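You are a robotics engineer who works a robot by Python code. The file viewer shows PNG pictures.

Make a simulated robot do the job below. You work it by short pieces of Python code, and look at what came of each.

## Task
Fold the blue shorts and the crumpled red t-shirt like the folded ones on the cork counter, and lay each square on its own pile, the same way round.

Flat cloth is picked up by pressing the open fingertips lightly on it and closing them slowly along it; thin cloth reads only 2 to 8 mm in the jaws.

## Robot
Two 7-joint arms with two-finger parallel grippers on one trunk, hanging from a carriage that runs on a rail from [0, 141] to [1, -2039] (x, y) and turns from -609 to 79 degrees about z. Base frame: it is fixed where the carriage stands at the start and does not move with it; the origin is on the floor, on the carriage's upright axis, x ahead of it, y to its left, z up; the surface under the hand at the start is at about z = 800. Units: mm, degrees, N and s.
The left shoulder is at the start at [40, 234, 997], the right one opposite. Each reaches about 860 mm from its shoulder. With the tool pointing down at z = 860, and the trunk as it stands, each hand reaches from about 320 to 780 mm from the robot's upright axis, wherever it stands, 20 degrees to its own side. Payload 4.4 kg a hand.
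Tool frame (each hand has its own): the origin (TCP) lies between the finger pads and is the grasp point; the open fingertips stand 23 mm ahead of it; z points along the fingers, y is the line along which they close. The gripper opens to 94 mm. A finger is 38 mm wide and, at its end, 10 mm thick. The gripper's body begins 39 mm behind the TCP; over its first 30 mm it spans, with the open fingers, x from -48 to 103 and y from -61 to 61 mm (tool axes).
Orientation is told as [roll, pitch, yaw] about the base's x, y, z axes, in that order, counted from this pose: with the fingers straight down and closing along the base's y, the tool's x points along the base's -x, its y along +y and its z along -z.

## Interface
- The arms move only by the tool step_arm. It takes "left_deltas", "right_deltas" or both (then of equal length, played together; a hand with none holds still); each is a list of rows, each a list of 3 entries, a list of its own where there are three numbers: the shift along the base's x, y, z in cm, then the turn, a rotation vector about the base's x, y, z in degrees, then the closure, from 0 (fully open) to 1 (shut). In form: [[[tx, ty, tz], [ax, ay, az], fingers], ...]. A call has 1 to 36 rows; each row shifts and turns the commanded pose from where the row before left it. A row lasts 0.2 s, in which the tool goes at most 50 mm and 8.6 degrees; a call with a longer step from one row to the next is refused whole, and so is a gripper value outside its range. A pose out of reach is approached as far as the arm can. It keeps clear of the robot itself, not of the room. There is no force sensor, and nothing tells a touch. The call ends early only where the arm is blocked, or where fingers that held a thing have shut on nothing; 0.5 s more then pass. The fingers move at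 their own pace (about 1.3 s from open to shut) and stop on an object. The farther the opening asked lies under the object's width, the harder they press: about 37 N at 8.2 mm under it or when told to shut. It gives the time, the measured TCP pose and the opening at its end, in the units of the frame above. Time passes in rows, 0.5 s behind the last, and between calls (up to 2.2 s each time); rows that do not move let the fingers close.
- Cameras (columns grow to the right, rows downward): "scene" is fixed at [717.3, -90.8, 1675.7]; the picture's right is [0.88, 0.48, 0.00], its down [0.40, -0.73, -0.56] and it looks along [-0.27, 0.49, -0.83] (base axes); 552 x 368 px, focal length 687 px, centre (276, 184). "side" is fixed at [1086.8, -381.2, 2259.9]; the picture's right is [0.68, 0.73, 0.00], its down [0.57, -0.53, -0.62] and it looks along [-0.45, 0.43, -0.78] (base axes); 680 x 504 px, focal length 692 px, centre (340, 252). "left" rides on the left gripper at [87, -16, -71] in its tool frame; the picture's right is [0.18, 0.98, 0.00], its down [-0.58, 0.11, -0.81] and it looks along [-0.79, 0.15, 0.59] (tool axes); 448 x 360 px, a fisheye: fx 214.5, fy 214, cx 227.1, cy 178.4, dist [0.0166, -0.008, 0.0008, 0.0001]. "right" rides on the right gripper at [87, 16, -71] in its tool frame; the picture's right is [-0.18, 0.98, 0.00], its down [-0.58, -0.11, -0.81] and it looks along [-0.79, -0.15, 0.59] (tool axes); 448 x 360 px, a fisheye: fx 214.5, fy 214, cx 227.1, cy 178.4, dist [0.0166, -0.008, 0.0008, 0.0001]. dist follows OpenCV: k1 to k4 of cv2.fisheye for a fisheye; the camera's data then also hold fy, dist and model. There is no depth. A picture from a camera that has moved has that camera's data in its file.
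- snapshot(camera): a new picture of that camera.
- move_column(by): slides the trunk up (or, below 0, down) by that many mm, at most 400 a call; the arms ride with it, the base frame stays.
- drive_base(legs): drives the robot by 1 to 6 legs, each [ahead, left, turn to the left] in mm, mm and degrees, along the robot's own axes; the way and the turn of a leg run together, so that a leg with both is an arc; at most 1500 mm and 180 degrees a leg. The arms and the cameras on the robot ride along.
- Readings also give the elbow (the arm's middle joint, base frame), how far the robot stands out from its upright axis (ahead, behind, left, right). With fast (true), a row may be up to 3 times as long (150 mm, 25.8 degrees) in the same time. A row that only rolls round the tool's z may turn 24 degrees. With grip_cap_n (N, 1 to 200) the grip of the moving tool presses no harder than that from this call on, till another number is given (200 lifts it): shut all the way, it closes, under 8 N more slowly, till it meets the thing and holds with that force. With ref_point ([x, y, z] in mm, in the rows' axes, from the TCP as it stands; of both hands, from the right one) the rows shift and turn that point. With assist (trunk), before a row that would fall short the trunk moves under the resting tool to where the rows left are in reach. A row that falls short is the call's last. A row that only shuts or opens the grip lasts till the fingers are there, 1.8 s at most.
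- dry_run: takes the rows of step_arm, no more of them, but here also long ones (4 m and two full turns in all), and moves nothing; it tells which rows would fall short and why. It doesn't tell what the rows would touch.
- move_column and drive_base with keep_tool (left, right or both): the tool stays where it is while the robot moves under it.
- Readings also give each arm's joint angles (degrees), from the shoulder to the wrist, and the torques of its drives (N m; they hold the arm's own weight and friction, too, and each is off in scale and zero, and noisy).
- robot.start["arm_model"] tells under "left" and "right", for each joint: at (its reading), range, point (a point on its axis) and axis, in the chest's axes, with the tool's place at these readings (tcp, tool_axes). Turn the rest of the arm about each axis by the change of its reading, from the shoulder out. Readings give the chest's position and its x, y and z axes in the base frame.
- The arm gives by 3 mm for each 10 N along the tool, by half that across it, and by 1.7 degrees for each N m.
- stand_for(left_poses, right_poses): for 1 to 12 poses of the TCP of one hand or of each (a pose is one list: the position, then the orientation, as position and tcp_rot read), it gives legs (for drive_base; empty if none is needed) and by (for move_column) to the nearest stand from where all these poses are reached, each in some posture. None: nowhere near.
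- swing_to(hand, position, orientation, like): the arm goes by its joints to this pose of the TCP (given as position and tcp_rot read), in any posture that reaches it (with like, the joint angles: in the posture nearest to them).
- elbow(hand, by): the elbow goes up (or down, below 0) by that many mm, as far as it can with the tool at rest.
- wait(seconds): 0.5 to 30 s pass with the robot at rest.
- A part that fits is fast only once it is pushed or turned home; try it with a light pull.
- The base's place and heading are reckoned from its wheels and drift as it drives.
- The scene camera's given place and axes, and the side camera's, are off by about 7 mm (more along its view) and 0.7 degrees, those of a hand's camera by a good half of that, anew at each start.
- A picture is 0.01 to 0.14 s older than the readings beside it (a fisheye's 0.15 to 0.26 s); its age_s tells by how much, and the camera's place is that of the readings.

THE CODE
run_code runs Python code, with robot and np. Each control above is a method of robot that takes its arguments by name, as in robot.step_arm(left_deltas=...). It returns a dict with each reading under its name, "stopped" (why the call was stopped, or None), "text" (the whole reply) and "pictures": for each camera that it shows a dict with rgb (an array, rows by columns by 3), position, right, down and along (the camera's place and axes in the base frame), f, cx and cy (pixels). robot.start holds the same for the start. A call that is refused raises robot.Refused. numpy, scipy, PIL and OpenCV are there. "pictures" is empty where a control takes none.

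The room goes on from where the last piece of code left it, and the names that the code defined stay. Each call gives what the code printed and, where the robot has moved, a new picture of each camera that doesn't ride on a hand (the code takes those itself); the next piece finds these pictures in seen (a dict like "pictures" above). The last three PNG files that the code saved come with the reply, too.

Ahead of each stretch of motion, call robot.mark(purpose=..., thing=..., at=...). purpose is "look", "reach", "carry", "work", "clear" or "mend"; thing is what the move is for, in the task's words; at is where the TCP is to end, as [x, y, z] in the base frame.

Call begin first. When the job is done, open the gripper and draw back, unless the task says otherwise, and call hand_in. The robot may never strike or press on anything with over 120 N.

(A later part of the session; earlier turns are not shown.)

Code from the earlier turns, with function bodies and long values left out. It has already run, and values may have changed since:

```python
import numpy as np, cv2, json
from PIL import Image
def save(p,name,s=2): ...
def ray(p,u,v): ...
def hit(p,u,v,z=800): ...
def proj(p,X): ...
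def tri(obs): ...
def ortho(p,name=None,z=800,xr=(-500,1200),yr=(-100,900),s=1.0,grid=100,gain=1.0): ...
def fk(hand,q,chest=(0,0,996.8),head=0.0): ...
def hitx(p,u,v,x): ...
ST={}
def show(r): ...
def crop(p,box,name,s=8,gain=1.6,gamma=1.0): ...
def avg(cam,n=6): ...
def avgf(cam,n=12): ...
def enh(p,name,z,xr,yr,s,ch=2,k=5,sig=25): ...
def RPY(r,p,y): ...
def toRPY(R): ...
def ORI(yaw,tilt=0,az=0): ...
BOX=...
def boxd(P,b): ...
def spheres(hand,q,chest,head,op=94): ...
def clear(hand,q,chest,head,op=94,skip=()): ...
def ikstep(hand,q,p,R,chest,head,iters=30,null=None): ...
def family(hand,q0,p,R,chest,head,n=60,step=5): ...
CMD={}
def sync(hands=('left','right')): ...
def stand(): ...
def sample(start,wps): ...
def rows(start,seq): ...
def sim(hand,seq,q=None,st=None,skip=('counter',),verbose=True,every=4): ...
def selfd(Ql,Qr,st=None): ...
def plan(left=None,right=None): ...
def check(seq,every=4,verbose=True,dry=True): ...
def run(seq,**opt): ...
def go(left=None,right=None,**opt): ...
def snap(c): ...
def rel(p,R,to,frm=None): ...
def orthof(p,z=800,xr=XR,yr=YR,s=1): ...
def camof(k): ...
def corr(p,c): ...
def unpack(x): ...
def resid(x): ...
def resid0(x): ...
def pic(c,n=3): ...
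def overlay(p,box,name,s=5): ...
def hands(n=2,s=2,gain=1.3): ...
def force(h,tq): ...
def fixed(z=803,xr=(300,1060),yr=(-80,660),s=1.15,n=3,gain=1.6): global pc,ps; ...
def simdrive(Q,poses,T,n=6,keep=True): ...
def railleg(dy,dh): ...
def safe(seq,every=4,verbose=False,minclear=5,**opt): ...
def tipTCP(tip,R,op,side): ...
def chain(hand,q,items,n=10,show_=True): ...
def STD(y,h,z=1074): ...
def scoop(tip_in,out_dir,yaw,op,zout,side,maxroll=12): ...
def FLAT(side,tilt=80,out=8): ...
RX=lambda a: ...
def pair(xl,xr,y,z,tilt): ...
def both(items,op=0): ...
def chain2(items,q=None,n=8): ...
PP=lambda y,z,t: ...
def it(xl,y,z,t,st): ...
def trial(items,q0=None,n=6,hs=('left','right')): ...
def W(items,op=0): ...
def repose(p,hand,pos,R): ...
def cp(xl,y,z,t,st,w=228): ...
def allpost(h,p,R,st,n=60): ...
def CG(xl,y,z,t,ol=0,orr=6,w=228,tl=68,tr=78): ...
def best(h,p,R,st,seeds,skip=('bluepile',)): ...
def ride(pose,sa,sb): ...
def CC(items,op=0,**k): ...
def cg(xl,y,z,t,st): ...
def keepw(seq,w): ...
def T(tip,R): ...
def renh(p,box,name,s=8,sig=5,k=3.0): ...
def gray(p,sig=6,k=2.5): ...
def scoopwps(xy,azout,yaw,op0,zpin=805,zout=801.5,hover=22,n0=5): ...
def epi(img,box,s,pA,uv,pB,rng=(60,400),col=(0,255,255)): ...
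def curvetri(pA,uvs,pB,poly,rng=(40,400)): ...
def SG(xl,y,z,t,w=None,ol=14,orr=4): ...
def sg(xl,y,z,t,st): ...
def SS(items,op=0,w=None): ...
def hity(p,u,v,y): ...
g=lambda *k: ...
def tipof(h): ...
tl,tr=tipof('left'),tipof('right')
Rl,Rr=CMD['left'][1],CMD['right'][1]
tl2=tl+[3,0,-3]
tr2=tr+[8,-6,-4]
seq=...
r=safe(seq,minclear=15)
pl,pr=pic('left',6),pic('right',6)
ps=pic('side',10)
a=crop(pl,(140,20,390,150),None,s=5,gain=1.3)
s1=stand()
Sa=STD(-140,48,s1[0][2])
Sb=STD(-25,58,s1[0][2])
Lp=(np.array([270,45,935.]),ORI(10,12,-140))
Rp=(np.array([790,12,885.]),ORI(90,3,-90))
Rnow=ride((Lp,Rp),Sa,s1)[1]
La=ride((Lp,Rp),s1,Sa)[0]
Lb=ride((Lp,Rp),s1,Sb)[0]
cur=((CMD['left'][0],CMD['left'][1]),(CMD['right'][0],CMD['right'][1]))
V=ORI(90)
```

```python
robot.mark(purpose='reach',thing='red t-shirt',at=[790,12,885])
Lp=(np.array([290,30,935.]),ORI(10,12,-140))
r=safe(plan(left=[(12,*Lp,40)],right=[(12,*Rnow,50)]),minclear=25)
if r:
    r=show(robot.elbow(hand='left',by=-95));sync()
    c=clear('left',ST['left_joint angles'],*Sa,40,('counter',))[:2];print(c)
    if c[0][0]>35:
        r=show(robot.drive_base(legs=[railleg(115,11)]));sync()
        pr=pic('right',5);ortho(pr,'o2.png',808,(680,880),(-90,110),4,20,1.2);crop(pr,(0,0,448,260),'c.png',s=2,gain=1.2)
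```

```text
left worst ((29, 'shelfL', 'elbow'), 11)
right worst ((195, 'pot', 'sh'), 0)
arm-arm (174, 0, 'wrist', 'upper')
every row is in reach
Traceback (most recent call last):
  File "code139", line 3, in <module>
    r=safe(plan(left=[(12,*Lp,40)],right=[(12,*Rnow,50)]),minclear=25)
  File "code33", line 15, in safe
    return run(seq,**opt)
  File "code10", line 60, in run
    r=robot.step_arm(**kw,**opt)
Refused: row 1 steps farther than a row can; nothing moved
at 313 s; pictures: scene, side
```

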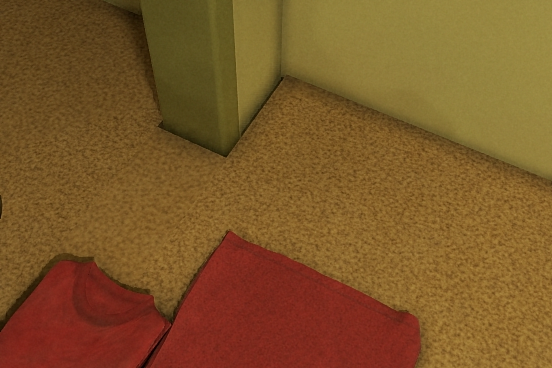

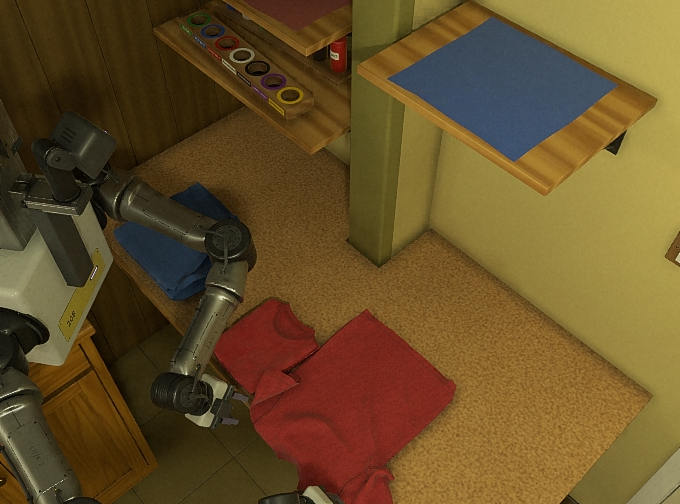

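```python
r=show(robot.elbow(hand='left',by=-80));sync(('left',))
r=safe(plan(left=[(14,*Lp,40)],right=[(14,*Rnow,50)]),minclear=25)
if r:
    c=clear('left',ST['left_joint angles'],*Sa,40,('counter',))[:2];print(c)
    if c[0][0]>35:
        r=show(robot.drive_base(legs=[railleg(115,11)]));sync()
        pr=pic('right',5);ortho(pr,'o2.png',808,(680,880),(-90,110),4,20,1.2);crop(pr,(0,0,448,260),'c.png',s=2,gain=1.2)
```

```text
t 313.8 stopped None
left [ 447.6 -103.5  905.2] [ 29.9 -19.1   9.7] open 40.5 q [  77.  -12.  -89.   88.   49. -115.   70.] elbow [235.0, 82.0, 1029.0]
right [ 752.7 -104.1  904. ] [-34.3   5.8 178.2] open 40.1 q [  83.   48.  -90.   70.  102.  -51. -126.] elbow [546.0, -458.0, 1076.0]
base [0.2, -260.4, 37.1] chest [0.8, -255.4, 1111.4]
left worst ((62, 'bluepile', 'elbow'), 13)
right worst ((195, 'pot', 'sh'), 0)
arm-arm (170, 0, 'wrist', 'upper')
every row is in reach
t 317.1 stopped None
left [289.9  29.1 934.8] [  5.9 -10.7   9.6] open 40.5 q [ 87.  27. -90. 126.  75. -92.  72.] elbow [81.0, 279.0, 1094.0]
right [ 805.2 -253.4  885.3] [ 0.  -2.8 79.1] open 49.1 q [  90.   48. -104.   54.  100.  -77.  -36.] elbow [548.0, -457.0, 1105.0]
base [0.2, -260.4, 37.1] chest [0.8, -255.6, 1110.5]
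left off cmd [-0.1 -0.9 -0.2] torq [17.28, -0.06, 7.69, 0.03, -0.25, -0.12, 0.11]
right off cmd [0.  0.2 0.3] torq [19.61, 0.3, 6.26, -1.77, 0.02, 0.14, 0.03]
[(1, 'shelfL', 'elbow'), (115, 'bluepile', 'cam')]
at 317 s; pictures: scene, side
```

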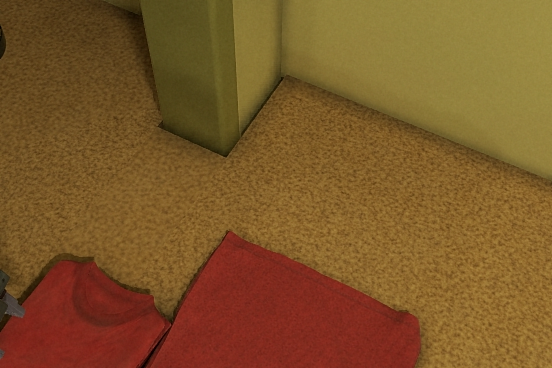

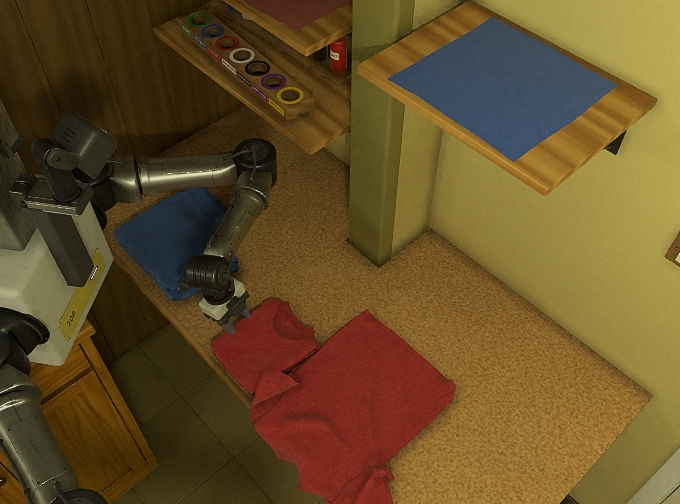

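```python
import inspect
print(Sa,Sb,stand())
print(CMD)
```

```text
(array([   0. , -140. , 1110.5]), 48) (array([   0. ,  -25. , 1110.5]), 58) (array([ 8.0000e-01, -2.5560e+02,  1.1105e+03]), np.float64(37.242314967860864))
{'left': [array([290.,  30., 935.]), array([[-0.97031057, -0.18201813,  0.1592696 ],
       [-0.16148359,  0.97778453,  0.13364306],
       [-0.18005681,  0.10395585, -0.9781476 ]]), np.float64(40.0)], 'right': [array([ 805.18772581, -253.6294332 ,  885.        ]), array([[-1.86400004e-01, -9.82425371e-01,  9.76881028e-03],
       [-9.81078991e-01,  1.86655810e-01,  5.14161712e-02],
       [-5.23359562e-02,  7.28583860e-17, -9.98629535e-01]]), np.float64(50.0)]}
at 317 s; pictures: none, as the robot has not moved
```

```python
fixed(z=803,xr=(200,900),yr=(-150,420),s=1.2)
print(BOX)
```

```text
{'pillar': ([215, 450, 0], [345, 660, 2500]), 'wall': ([-500, 648, 0], [1500, 900, 2500]), 'wall2': ([-700, -2500, 0], [-413, 900, 2500]), 'shelfL': ([-420, 338, 1178], [222, 660, 1290]), 'shelfU': ([-420, 305, 1440], [262, 660, 1510]), 'shelfR': ([352, 338, 1472], [775, 660, 1502]), 'brk1': ([370, 560, 1350], [400, 660, 1480]), 'brk2': ([730, 560, 1350], [760, 660, 1480]), 'counter': ([-420, -52, 765], [1045, 660, 799]), 'cab': ([-420, -1500, 0], [45, -198, 862]), 'redpile': ([230, -35, 800], [430, 190, 835]), 'bluepile': ([-205, -25, 800], [112, 258, 858]), 'scenecam': ([677, -131, 1636], [757, -51, 1716]), 'brk1b': ([370, 440, 1410], [400, 660, 1480]), 'brk2b': ([730, 440, 1410], [760, 660, 1480]), 'pot': ([-300, -1100, 860], [40, -620, 1000]), 'green': ([-420, -400, 860], [-280, -200, 930])}
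at 317 s; pictures: o1.png
```

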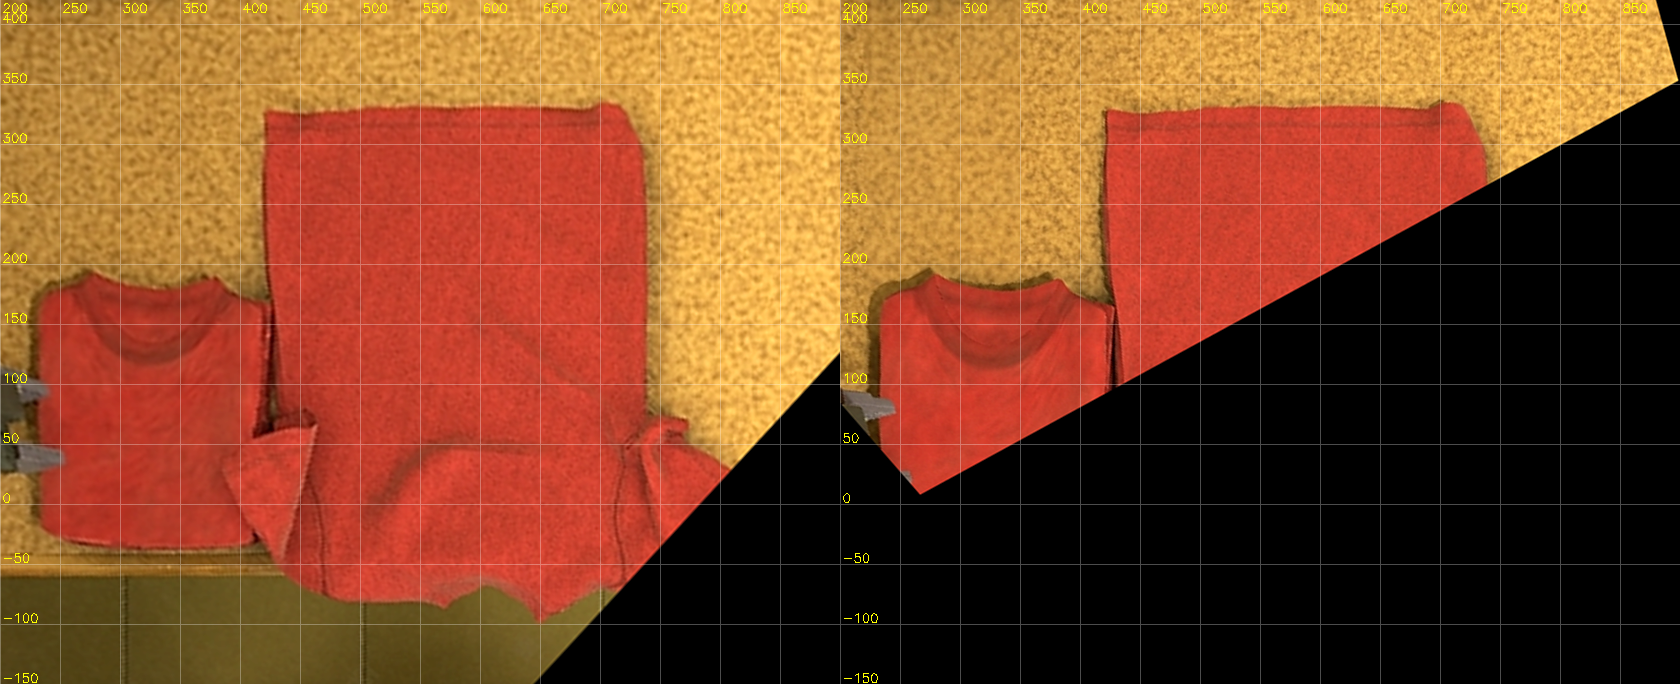

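```python
crop(ps,(0,0,680,504),'side.png',s=2,gain=1.4)
pl,pr=hands(3)
q=np.array(ST['left_joint angles'],float)
print(clear('left',q,*Sa,40)[:3], clear('left',q,*Sb,40)[:3])
print(ST['left_elbow'],ST['right_elbow'])
```

```text
[(1, 'shelfL', 'elbow'), (115, 'bluepile', 'cam'), (133, 'redpile', 'body')] [(1, 'shelfL', 'elbow'), (79, 'pillar', 'body'), (86, 'wall', 'elbow')]
[81.0, 279.0, 1094.0] [548.0, -457.0, 1105.0]
at 317 s; pictures: side.png, hands.png
```

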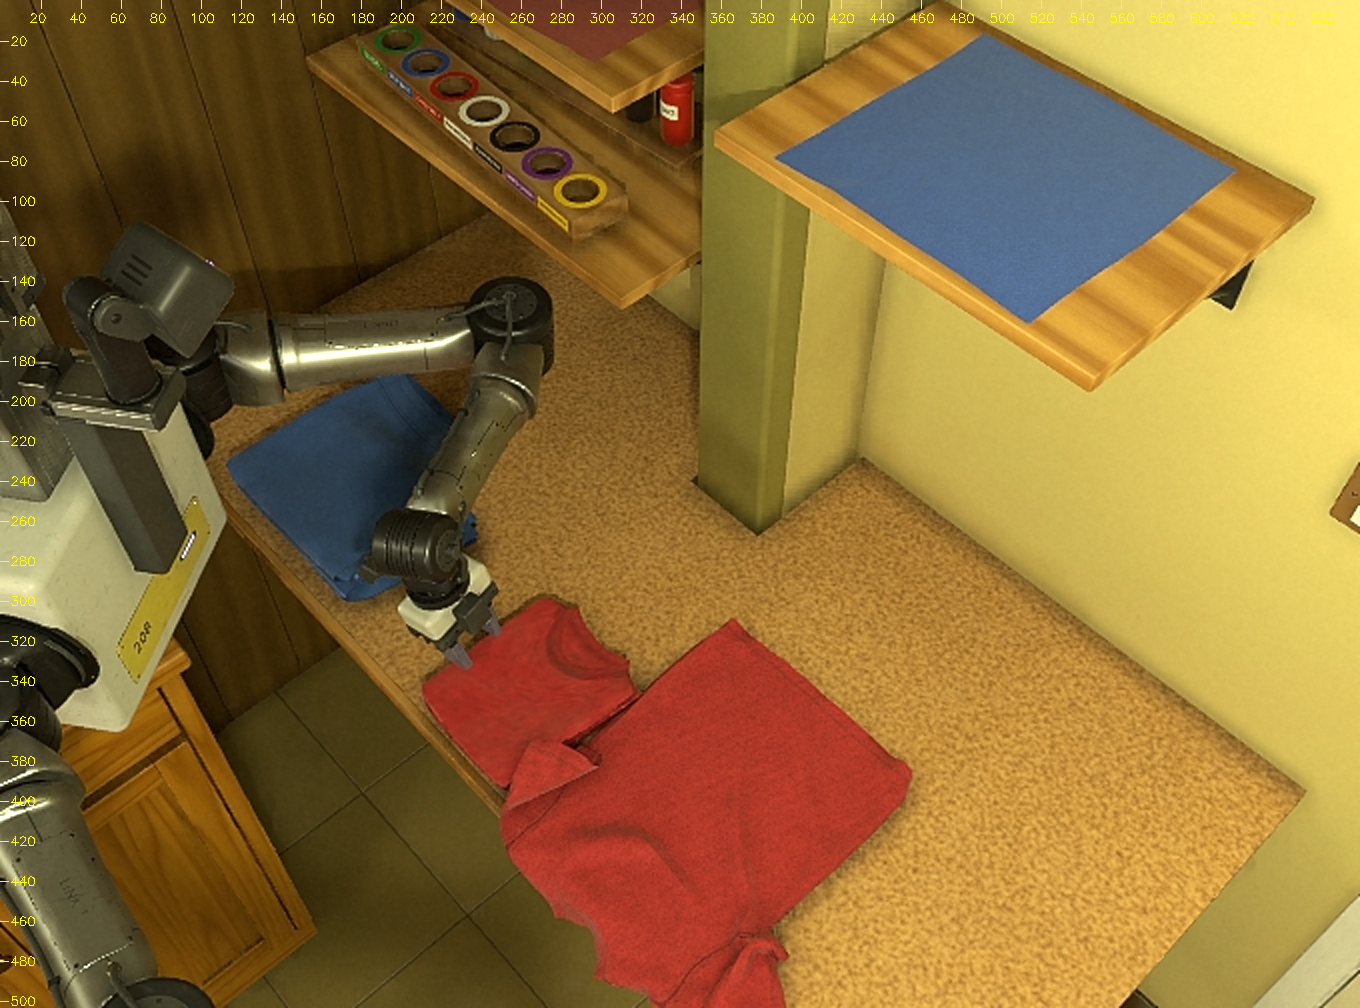

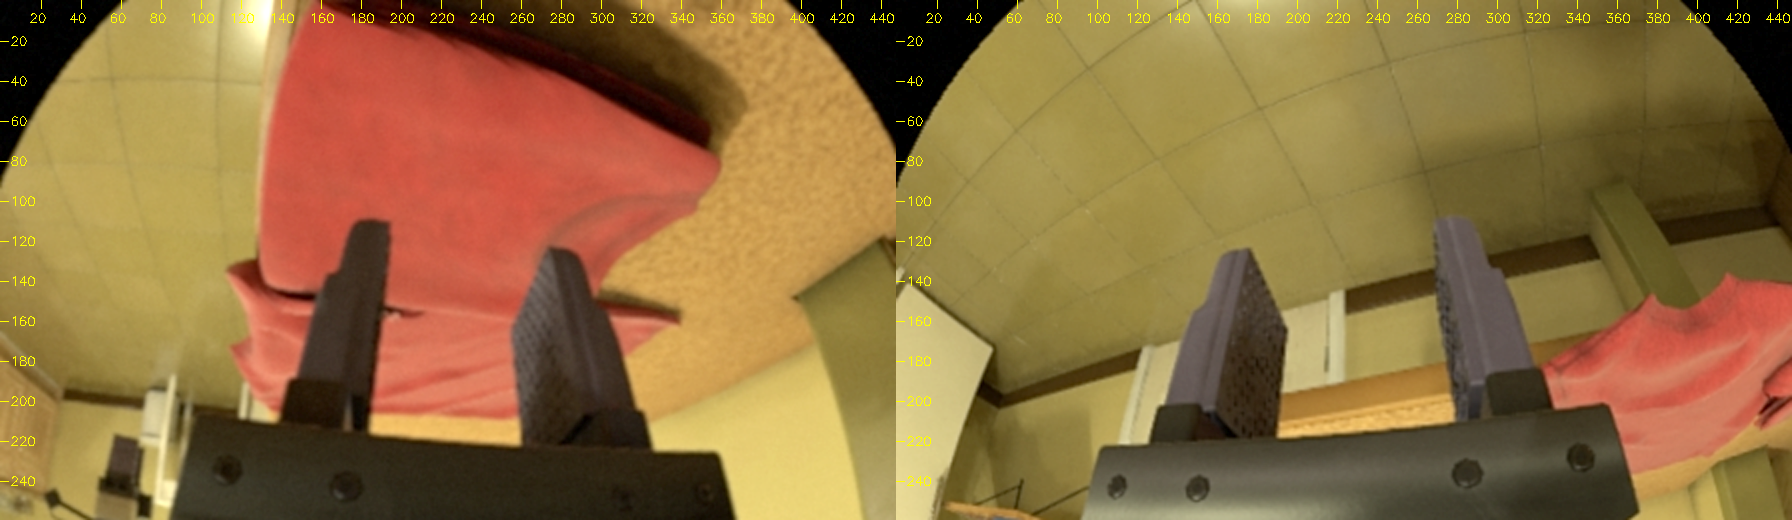

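```python
robot.mark(purpose='reach',thing='red t-shirt right sleeve',at=[790,12,885])
r=show(robot.elbow(hand='left',by=-90));sync()
q=np.array(ST['left_joint angles'],float)
s0=stand()
cl=[clear('left',q,s0[0]*(1-t)+Sa[0]*t,s0[1]*(1-t)+Sa[1]*t,40)[0] for t in np.linspace(0,1,6)]
print(cl, clear('left',q,*Sb,40)[:3])
if min(c[0] for c in cl)>35:
    r=show(robot.drive_base(legs=[railleg(115,11)]));sync();print(r['text'][:300])
    pl,pr=hands(3)
```

```text
t 318.1 stopped None
left [289.6  28.9 934.7] [  5.9 -10.5   9.6] open 40.5 q [  71.   25.  -73.  126.   68. -108.   66.] elbow [79.0, 263.0, 1005.0]
right [ 804.9 -253.8  884.8] [ 0.  -2.8 79.2] open 49.1 q [  90.   48. -104.   54.  100.  -77.  -36.] elbow [548.0, -457.0, 1105.0]
base [0.2, -260.4, 37.1] chest [0.6, -255.8, 1110.4]
[(65, 'bluepile', 'elbow'), (67, 'bluepile', 'elbow'), (74, 'bluepile', 'elbow'), (85, 'bluepile', 'elbow'), (91, 'shelfL', 'elbow'), (91, 'shelfL', 'elbow')] [(35, 'shelfL', 'wrist'), (79, 'pillar', 'body'), (95, 'wall', 'elbow')]
t 319.8 stopped None
left [228.8 192.7 934.6] [  5.9 -10.6  20.6] open 40.5 q [  71.   25.  -73.  126.   68. -108.   66.] elbow [-23.0, 382.0, 1006.0]
right [788.2  13.1 884.3] [ 0.  -3.  90.4] open 49.1 q [  90.   48. -104.   55.  100.  -76.  -36.] elbow [576.0, -237.0, 1104.0]
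base [0.9, -141.1, 48.4] chest [0.0, -142.4, 1110.4]
time_s: 319.8
left_position: [228.8, 192.7, 934.6]
left_tcp_rot: [5.9, -10.6, 20.6]
left_opening: 40.5
left_joint angles: [71.2, 25.1, -73.4, 126.0, 68.1, -108.0, 66.2]
left_joint torques: [17.34, 0.06, 7.53, 1.22, -0.22, -0.1, 0.07]
left_elbow: [-23.0, 382.0, 1006.0]
right_position: [788.2, 13.1, 8
at 320 s; pictures: scene, side, hands.png
```

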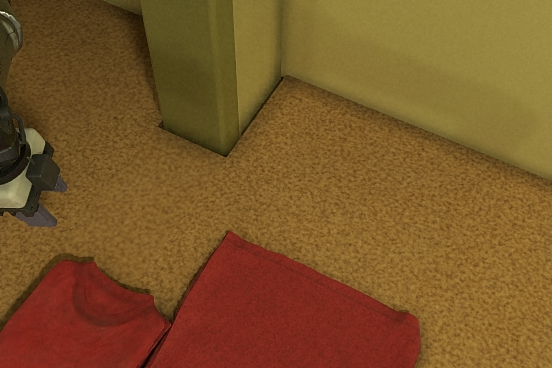

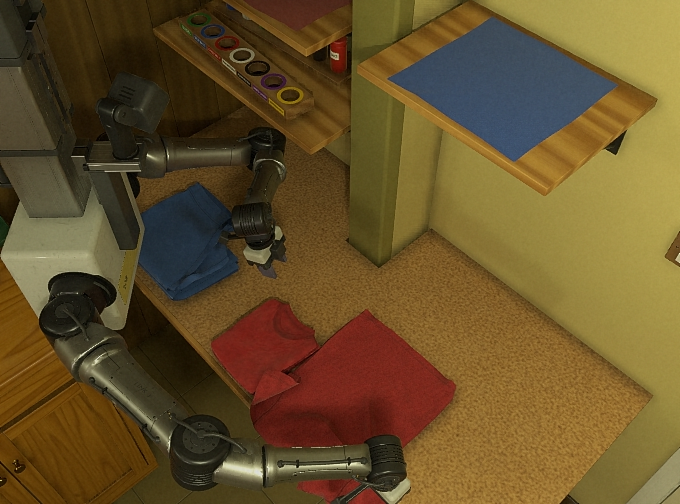

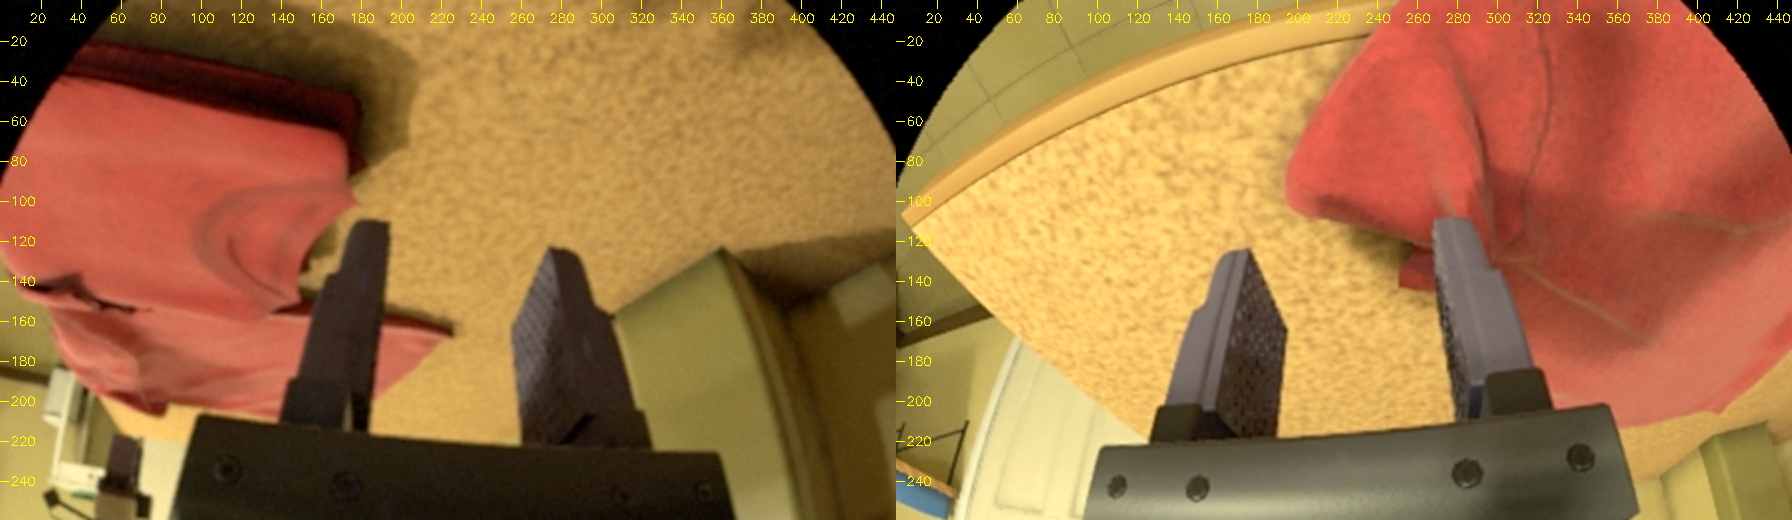

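```python
pr=pic('right',4)
a=ortho(pr,None,804,(640,900),(-110,150),3,20,1.0);b=ortho(gray(pr),None,804,(640,900),(-110,150),3,20,1.0)
Image.fromarray(np.hstack([a,b])).save('o1.png')
crop(pr,(150,0,400,200),'c.png',s=5,gain=1.1)
print(pr['position'])
```

```text
[772.376762   -77.95232685 952.4963875 ]
at 320 s; pictures: o1.png, c.png
```

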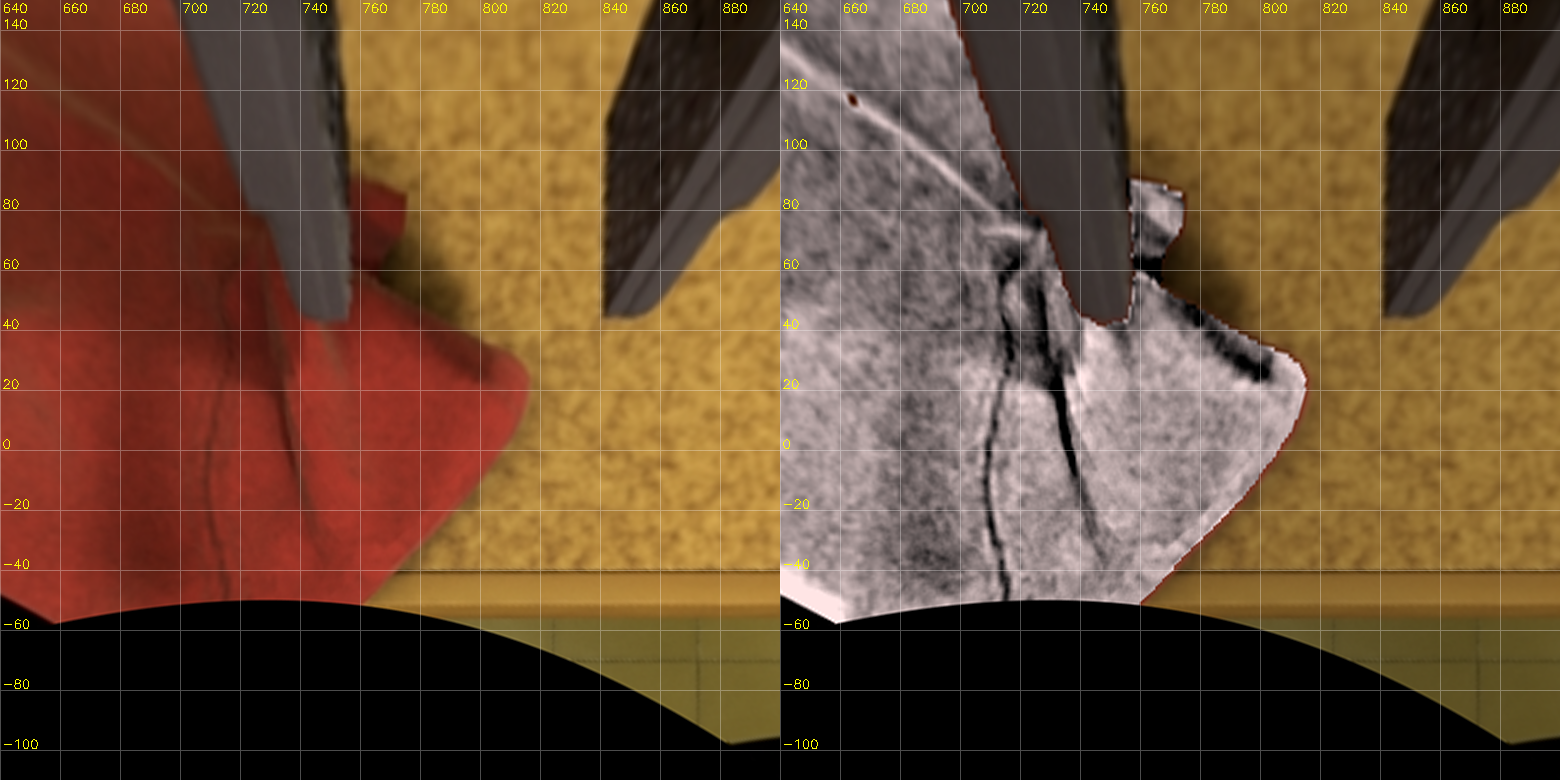

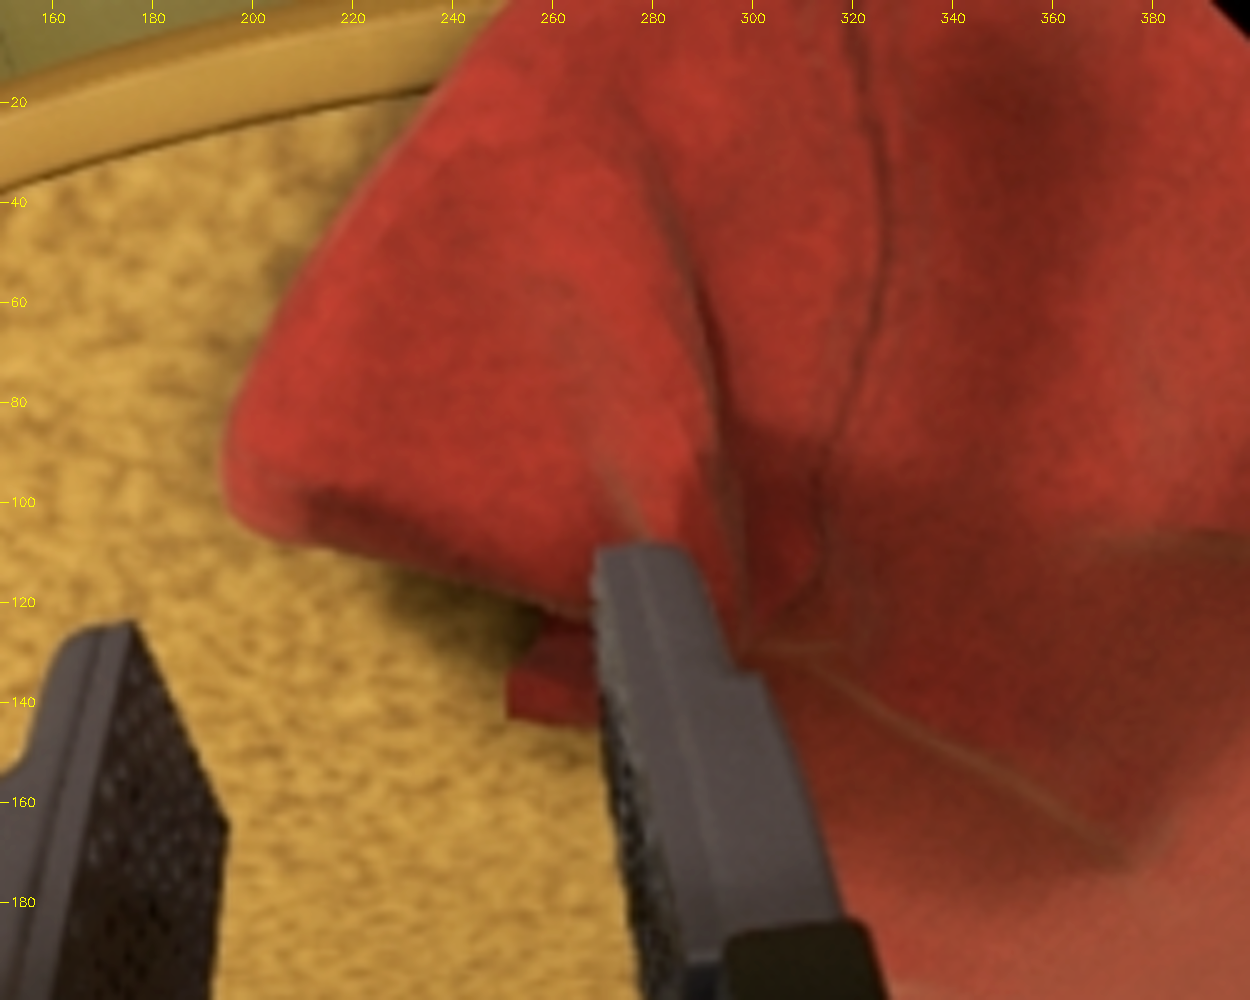

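```python
w=scoopwps((779,14),0,90,50,zpin=803,zout=797.3,n0=3)
for x in w: print(x[0],x[1].round(1),x[3], x[2][:,2].round(2))
s=stand()
R0=w[-1][2]
items=[(w[0][1],w[0][2],s),(w[1][1],w[1][2],s),(w[-1][1],R0,s),(T((765,10,860),ORI(90,10,0)),ORI(90,10,0),s),(T((690,3,905),ORI(90)),ORI(90),s),(T((610,0,880),ORI(90,15,180)),ORI(90,15,180),s),(T((565,0,820),ORI(90,25,180)),ORI(90,25,180),s)]
chain('right',ST['right_joint angles'],items);
```

```text
3 [810.1  14.  845. ] 50 [-0.1  0.  -1. ]
3 [810.1  14.  823. ] 50 [-0.1  0.  -1. ]
1 [810.1  14.  823. ] 50 [-0.1  0.  -1. ]
1 [807.8  14.  823. ] 45 [-0.11  0.   -0.99]
1 [805.6  14.  823. ] 40 [-0.12  0.   -0.99]
1 [803.4  14.  822.9] 35 [-0.13  0.   -0.99]
1 [801.2  14.  822.9] 30 [-0.15  0.   -0.99]
1 [799.2  14.  822.8] 25 [-0.17  0.   -0.98]
1 [797.4  14.  822.7] 20 [-0.2   0.   -0.98]
1 [795.   14.  823.1] 15 [-0.21  0.   -0.98]
1 [791.1  14.  824.4] 7 [-0.21  0.   -0.98]
1 [791.1  14.  824.4] 0 [-0.21  0.   -0.98]
2 [791.1  14.  824.4] 0 [-0.21  0.   -0.98]
  start [  84.   37. -103.   29.  106.  -82.  -51.] 0 0
   [810.  14. 823.] [  81.   35. -103.   25.  107.  -81.  -53.] el [ 556. -156. 1055.] err 0 (208, 'redpile', 'elbow')
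   [791.  14. 824.] [  81.   35. -101.   26.  109.  -86.  -53.] el [ 557. -159. 1054.] err 0 (208, 'redpile', 'elbow')
   [769.  15. 882.] [  88.   39. -104.   41.  100.  -95. -131.] el [ 565. -176. 1093.] err 0 (209, 'cab', 'sh')
   [690.   8. 927.] [  97.   52. -106.   79.   93.  -93. -105.] el [ 577. -261. 1134.] err 0 (209, 'cab', 'sh')
   [604.   5. 902.] [  98.   54. -110.  105.   78.  -90.  -79.] el [ 577. -279. 1133.] err 0 (152, 'redpile', 'bodyb')
   [555.   5. 840.] [  92.   50. -115.  113.   64.  -90.  -61.] el [ 577. -251. 1108.] err 0 (63, 'redpile', 'bodyb')
at 320 s; pictures: none, as the robot has not moved
```

```python
R0=np.diag([-1.,1.,-1.])
print(ORI(90).round(2), np.abs(RPY(*ST['right_tcp_rot'])-CMD['right'][1]).max())
w=scoopwps((779,14),0,90,50,zpin=803,zout=797.3,n0=3)
s=stand()
items=[(w[0][1],w[0][2],s),(w[1][1],w[1][2],s),(w[-1][1],w[-1][2],s),(T((765,10,860),ORI(90,10,0)),ORI(90,10,0),s),(T((690,3,905),ORI(90)),ORI(90),s),(T((610,0,880),ORI(90,15,180)),ORI(90,15,180),s),(T((565,0,820),ORI(90,25,180)),ORI(90,25,180),s)]
chain('right',ST['right_joint angles'],items);
```

```text
[[-0. -1.  0.]
 [-1.  0.  0.]
 [ 0.  0. -1.]] 0.0
  start [  84.   37. -103.   29.  106.  -82.  -51.] 0 0
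   [810.  14. 823.] [  81.   35. -103.   25.  107.  -81.  -53.] el [ 556. -156. 1055.] err 0 (208, 'redpile', 'elbow')
   [791.  14. 824.] [  81.   35. -101.   26.  109.  -86.  -53.] el [ 557. -159. 1054.] err 0 (208, 'redpile', 'elbow')
   [769.  10. 883.] [  89.   46. -103.   50.  106.  -85.  -39.] el [ 574. -223. 1099.] err 0 (209, 'cab', 'sh')
   [690.   3. 928.] [  98.   58. -105.   85.   95.  -82.  -15.] el [ 575. -300. 1134.] err 0 (209, 'cab', 'sh')
   [604.   0. 902.] [  99.   60. -110.  110.   75.  -79.   11.] el [ 573. -318. 1132.] err 0 (135, 'redpile', 'body')
   [555.   0. 841.] [  92.   56. -115.  119.   56.  -81.   29.] el [ 577. -291. 1107.] err 0 (42, 'redpile', 'body')
at 320 s; pictures: none, as the robot has not moved
```

```python
robot.mark(purpose='reach',thing='red t-shirt right sleeve',at=[791,14,824])
w=scoopwps((779,14),0,90,50,zpin=803,zout=797.3,n0=3)
w+=[(4,T((772,11,848),ORI(90,10,0)),ORI(90,10,0),0)]
r=safe(plan(right=w))
pr=pic('right',2);crop(pr,(100,0,400,220),'c.png',s=4,gain=1.1);
```

```text
right worst ((188, 'redpile', 'elbow'), 12)
arm-arm (203, 21, 'sh', 'sh')
every row is in reach
t 325.7 stopped None
left [228.9 193.4 934.9] [  6.  -10.6  20.7] open 40.5 q [  71.   25.  -73.  126.   68. -108.   66.] elbow [-23.0, 383.0, 1005.0]
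right [777.5  11.2 870.7] [10.1 -0.2 90. ] open 2.6 q [  87.   44. -102.   45.  106.  -85.  -42.] elbow [572.0, -210.0, 1089.0]
base [0.9, -140.7, 48.4] chest [0.0, -141.7, 1109.7]
right off cmd [1.5 0.2 0. ] torq [21.22, 0.82, 4.98, -2.07, 0.09, -0.01, 0.1]
at 326 s; pictures: scene, side, c.png
```

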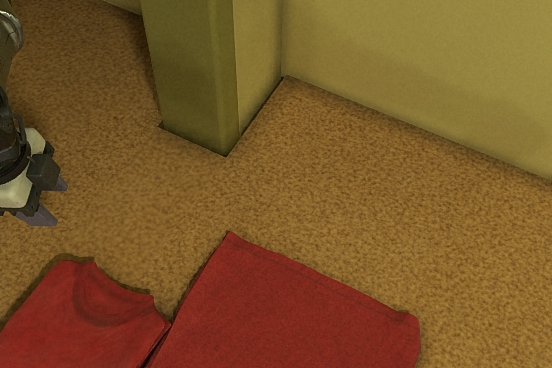

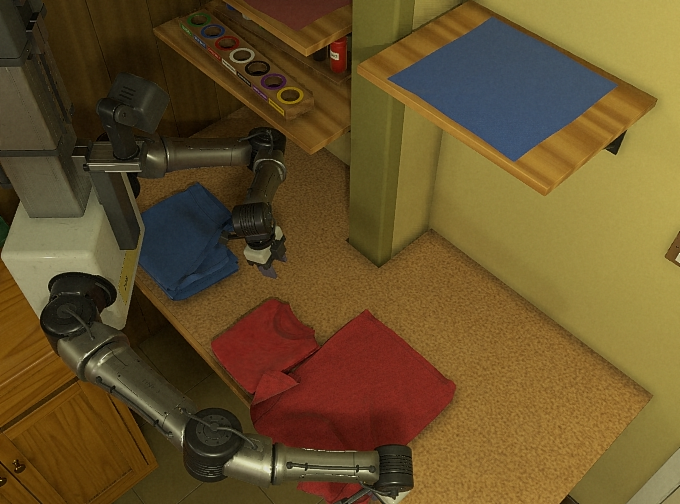

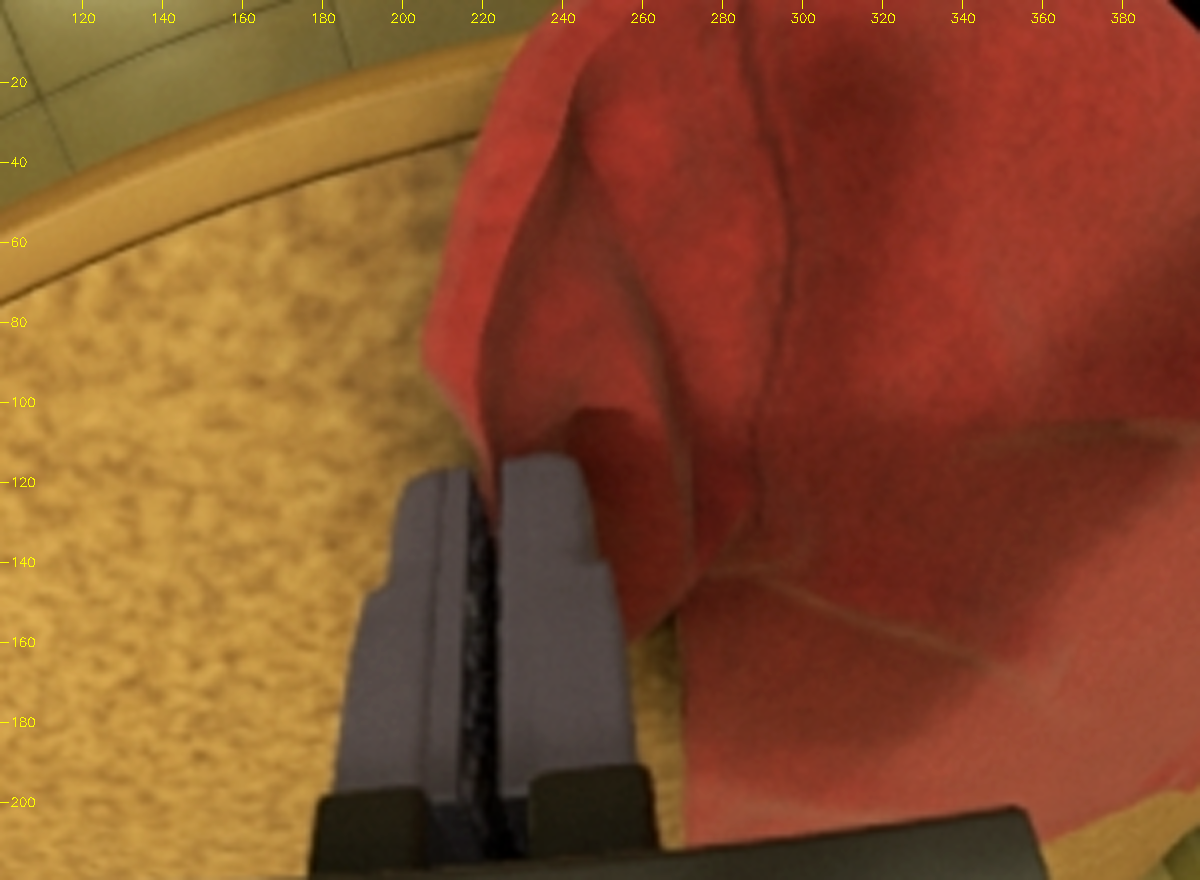

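```python
robot.mark(purpose='work',thing='red t-shirt right sleeve',at=[575,2,850])
def tw(n,tip,R,op=0): return (n,T(tip,R),R,op)
w=[tw(3,(738,8,886),ORI(90,5,0)),tw(3,(688,5,903),ORI(90,2,180)),tw(3,(632,3,882),ORI(90,12,180)),tw(4,(584,2,830),ORI(90,22,180))]
r=safe(plan(right=w))
pr=pic('right',3);ps=pic('side',3)
a=ortho(ps,None,808,(400,800),(-120,350),1.8,50,1.5);b=ortho(pr,None,808,(400,800),(-120,350),1.8,50,1.1)
Image.fromarray(np.hstack([a,b])).save('o1.png');crop(pr,(0,0,448,260),'c.png',s=3,gain=1.1);
```

```text
right worst ((68, 'redpile', 'body'), 12)
arm-arm (203, 12, 'sh', 'sh')
every row is in reach
t 328.7 stopped None
left [228.6 193.3 934.9] [  6.  -10.6  20.6] open 40.5 q [  72.   25.  -73.  126.   69. -108.   66.] elbow [-22.0, 383.0, 1004.0]
right [575.7   2.2 851.8] [-21.8  -0.2  90.3] open 2.6 q [  94.   58. -114.  116.   62.  -78.   22.] elbow [576.0, -301.0, 1111.0]
base [0.9, -140.7, 48.4] chest [-0.2, -141.7, 1107.4]
right off cmd [0.3 0.2 0.5] torq [15.11, -1.12, 7.37, -0.73, -0.14, -0.05, 0.0]
at 329 s; pictures: scene, side, o1.png, c.png
```

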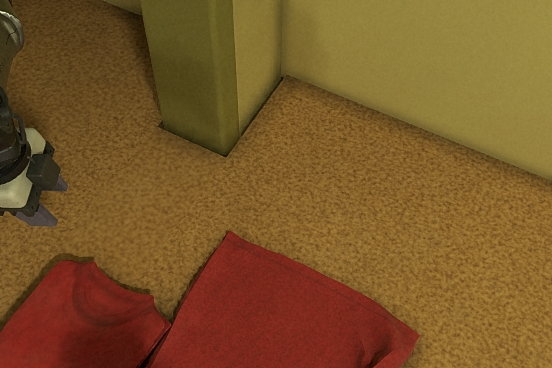

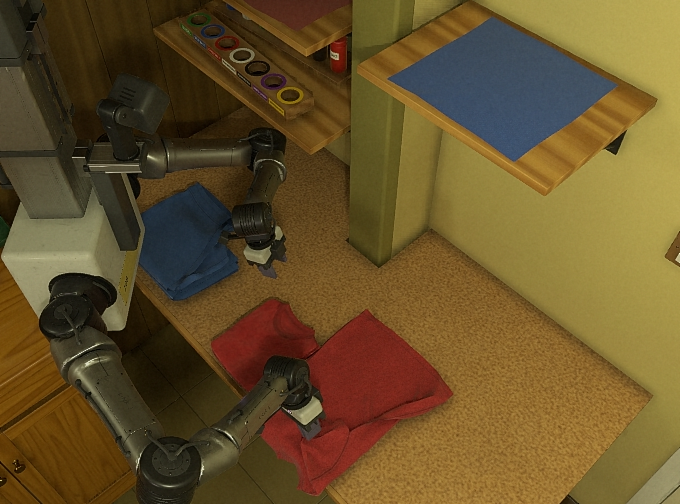

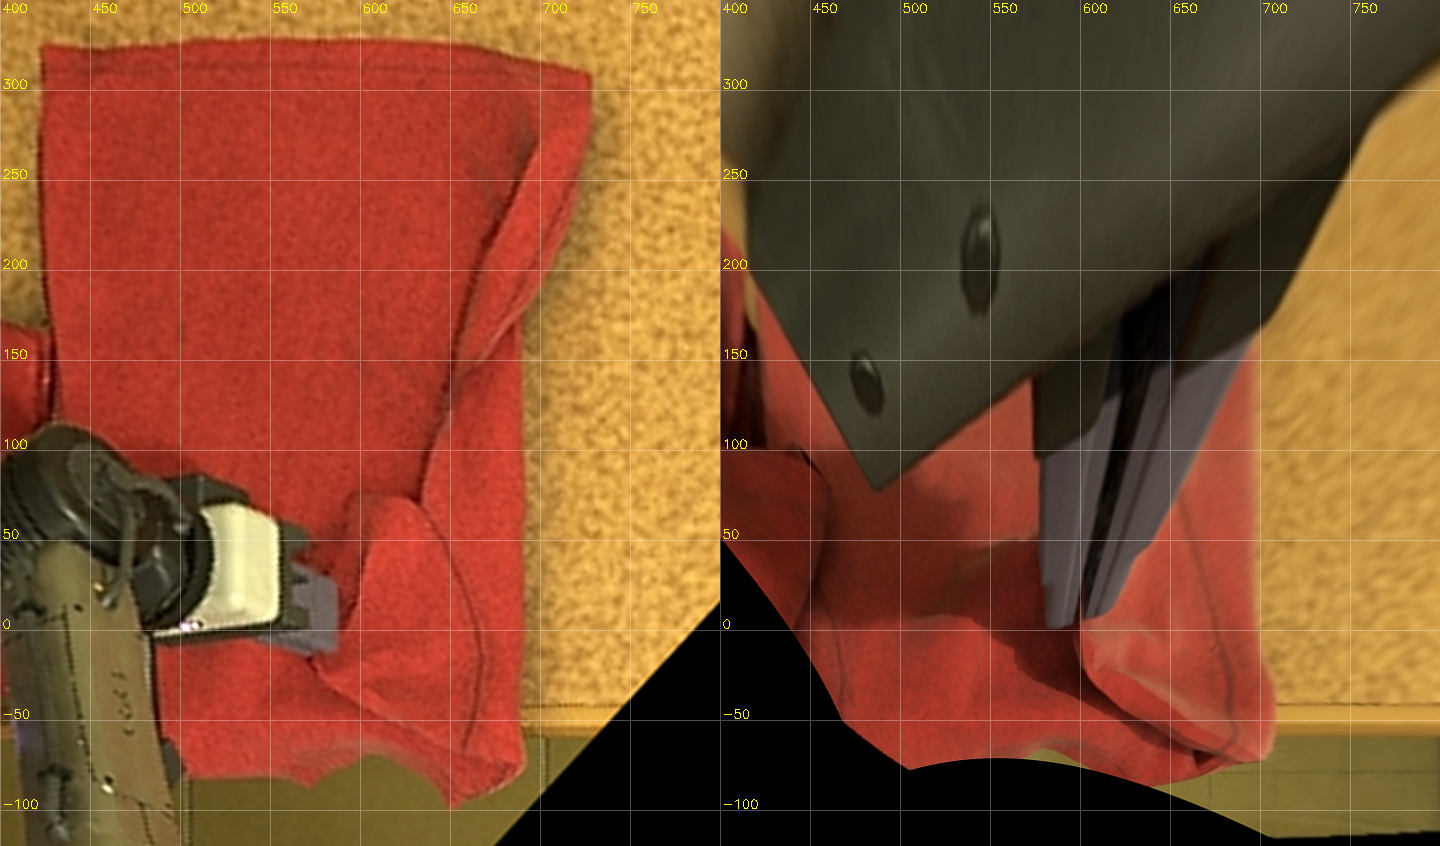

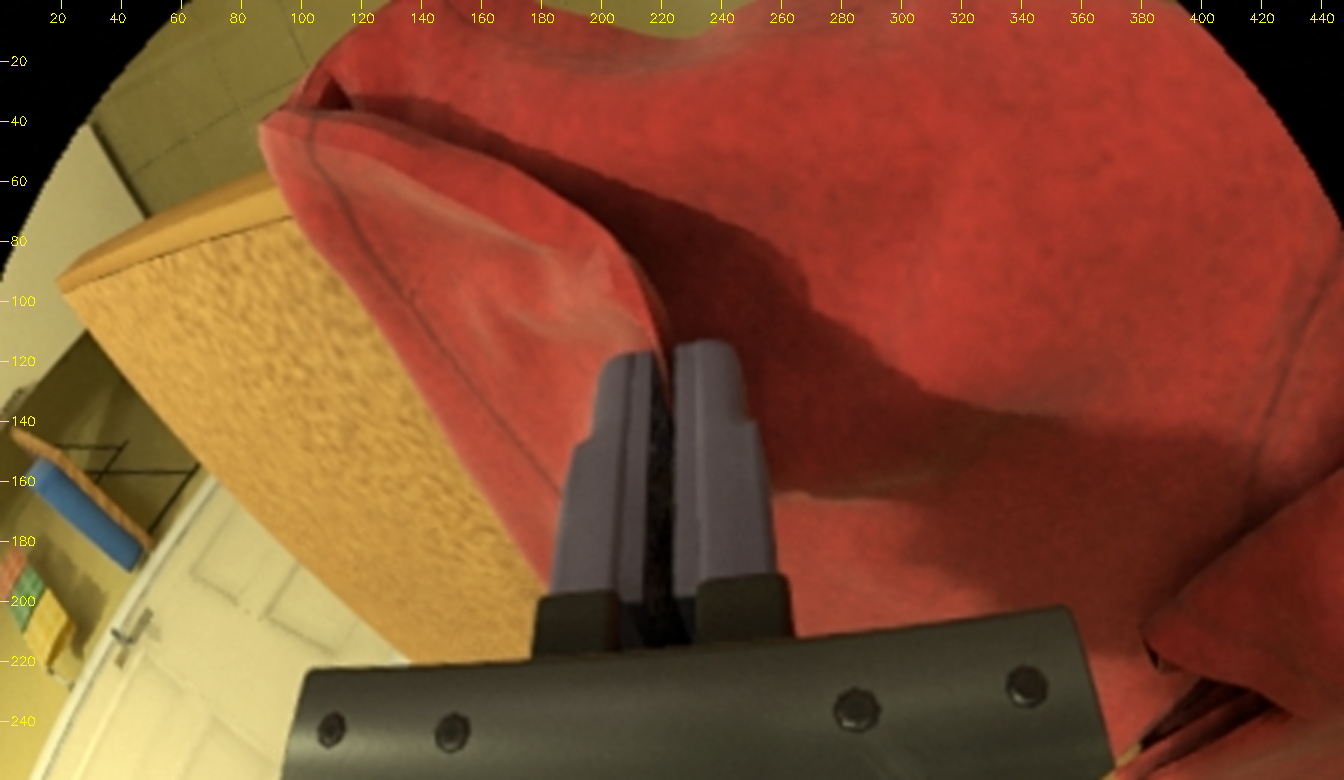

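```python
robot.mark(purpose='work',thing='red t-shirt right sleeve',at=[552,2,838])
w=[tw(4,(561,2,818),ORI(90,25,180))]
r=safe(plan(right=w))
pr=pic('right',3);ps=pic('side',3)
a=ortho(ps,None,808,(400,800),(-120,350),1.8,50,1.5);b=ortho(pr,None,808,(400,800),(-120,350),1.8,50,1.1)
Image.fromarray(np.hstack([a,b])).save('o1.png');crop(pr,(0,0,448,260),'c.png',s=3,gain=1.1);
```

```text
right worst ((38, 'redpile', 'body'), 3)
arm-arm (197, 3, 'body', 'wrist')
every row is in reach
t 330.1 stopped None
left [228.8 193.4 934.8] [  6.  -10.6  20.7] open 40.5 q [  72.   25.  -73.  126.   68. -108.   66.] elbow [-22.0, 383.0, 1004.0]
right [552.8   2.6 838.6] [-24.9   0.1  89.9] open 2.6 q [  92.   56. -114.  119.   57.  -81.   29.] elbow [577.0, -288.0, 1103.0]
base [0.9, -140.7, 48.4] chest [-0.1, -141.7, 1107.3]
right off cmd [ 1.5  0.6 -0.2] torq [15.04, -0.28, 7.48, 0.29, -0.22, -0.28, 0.03]
at 330 s; pictures: scene, side, o1.png, c.png
```

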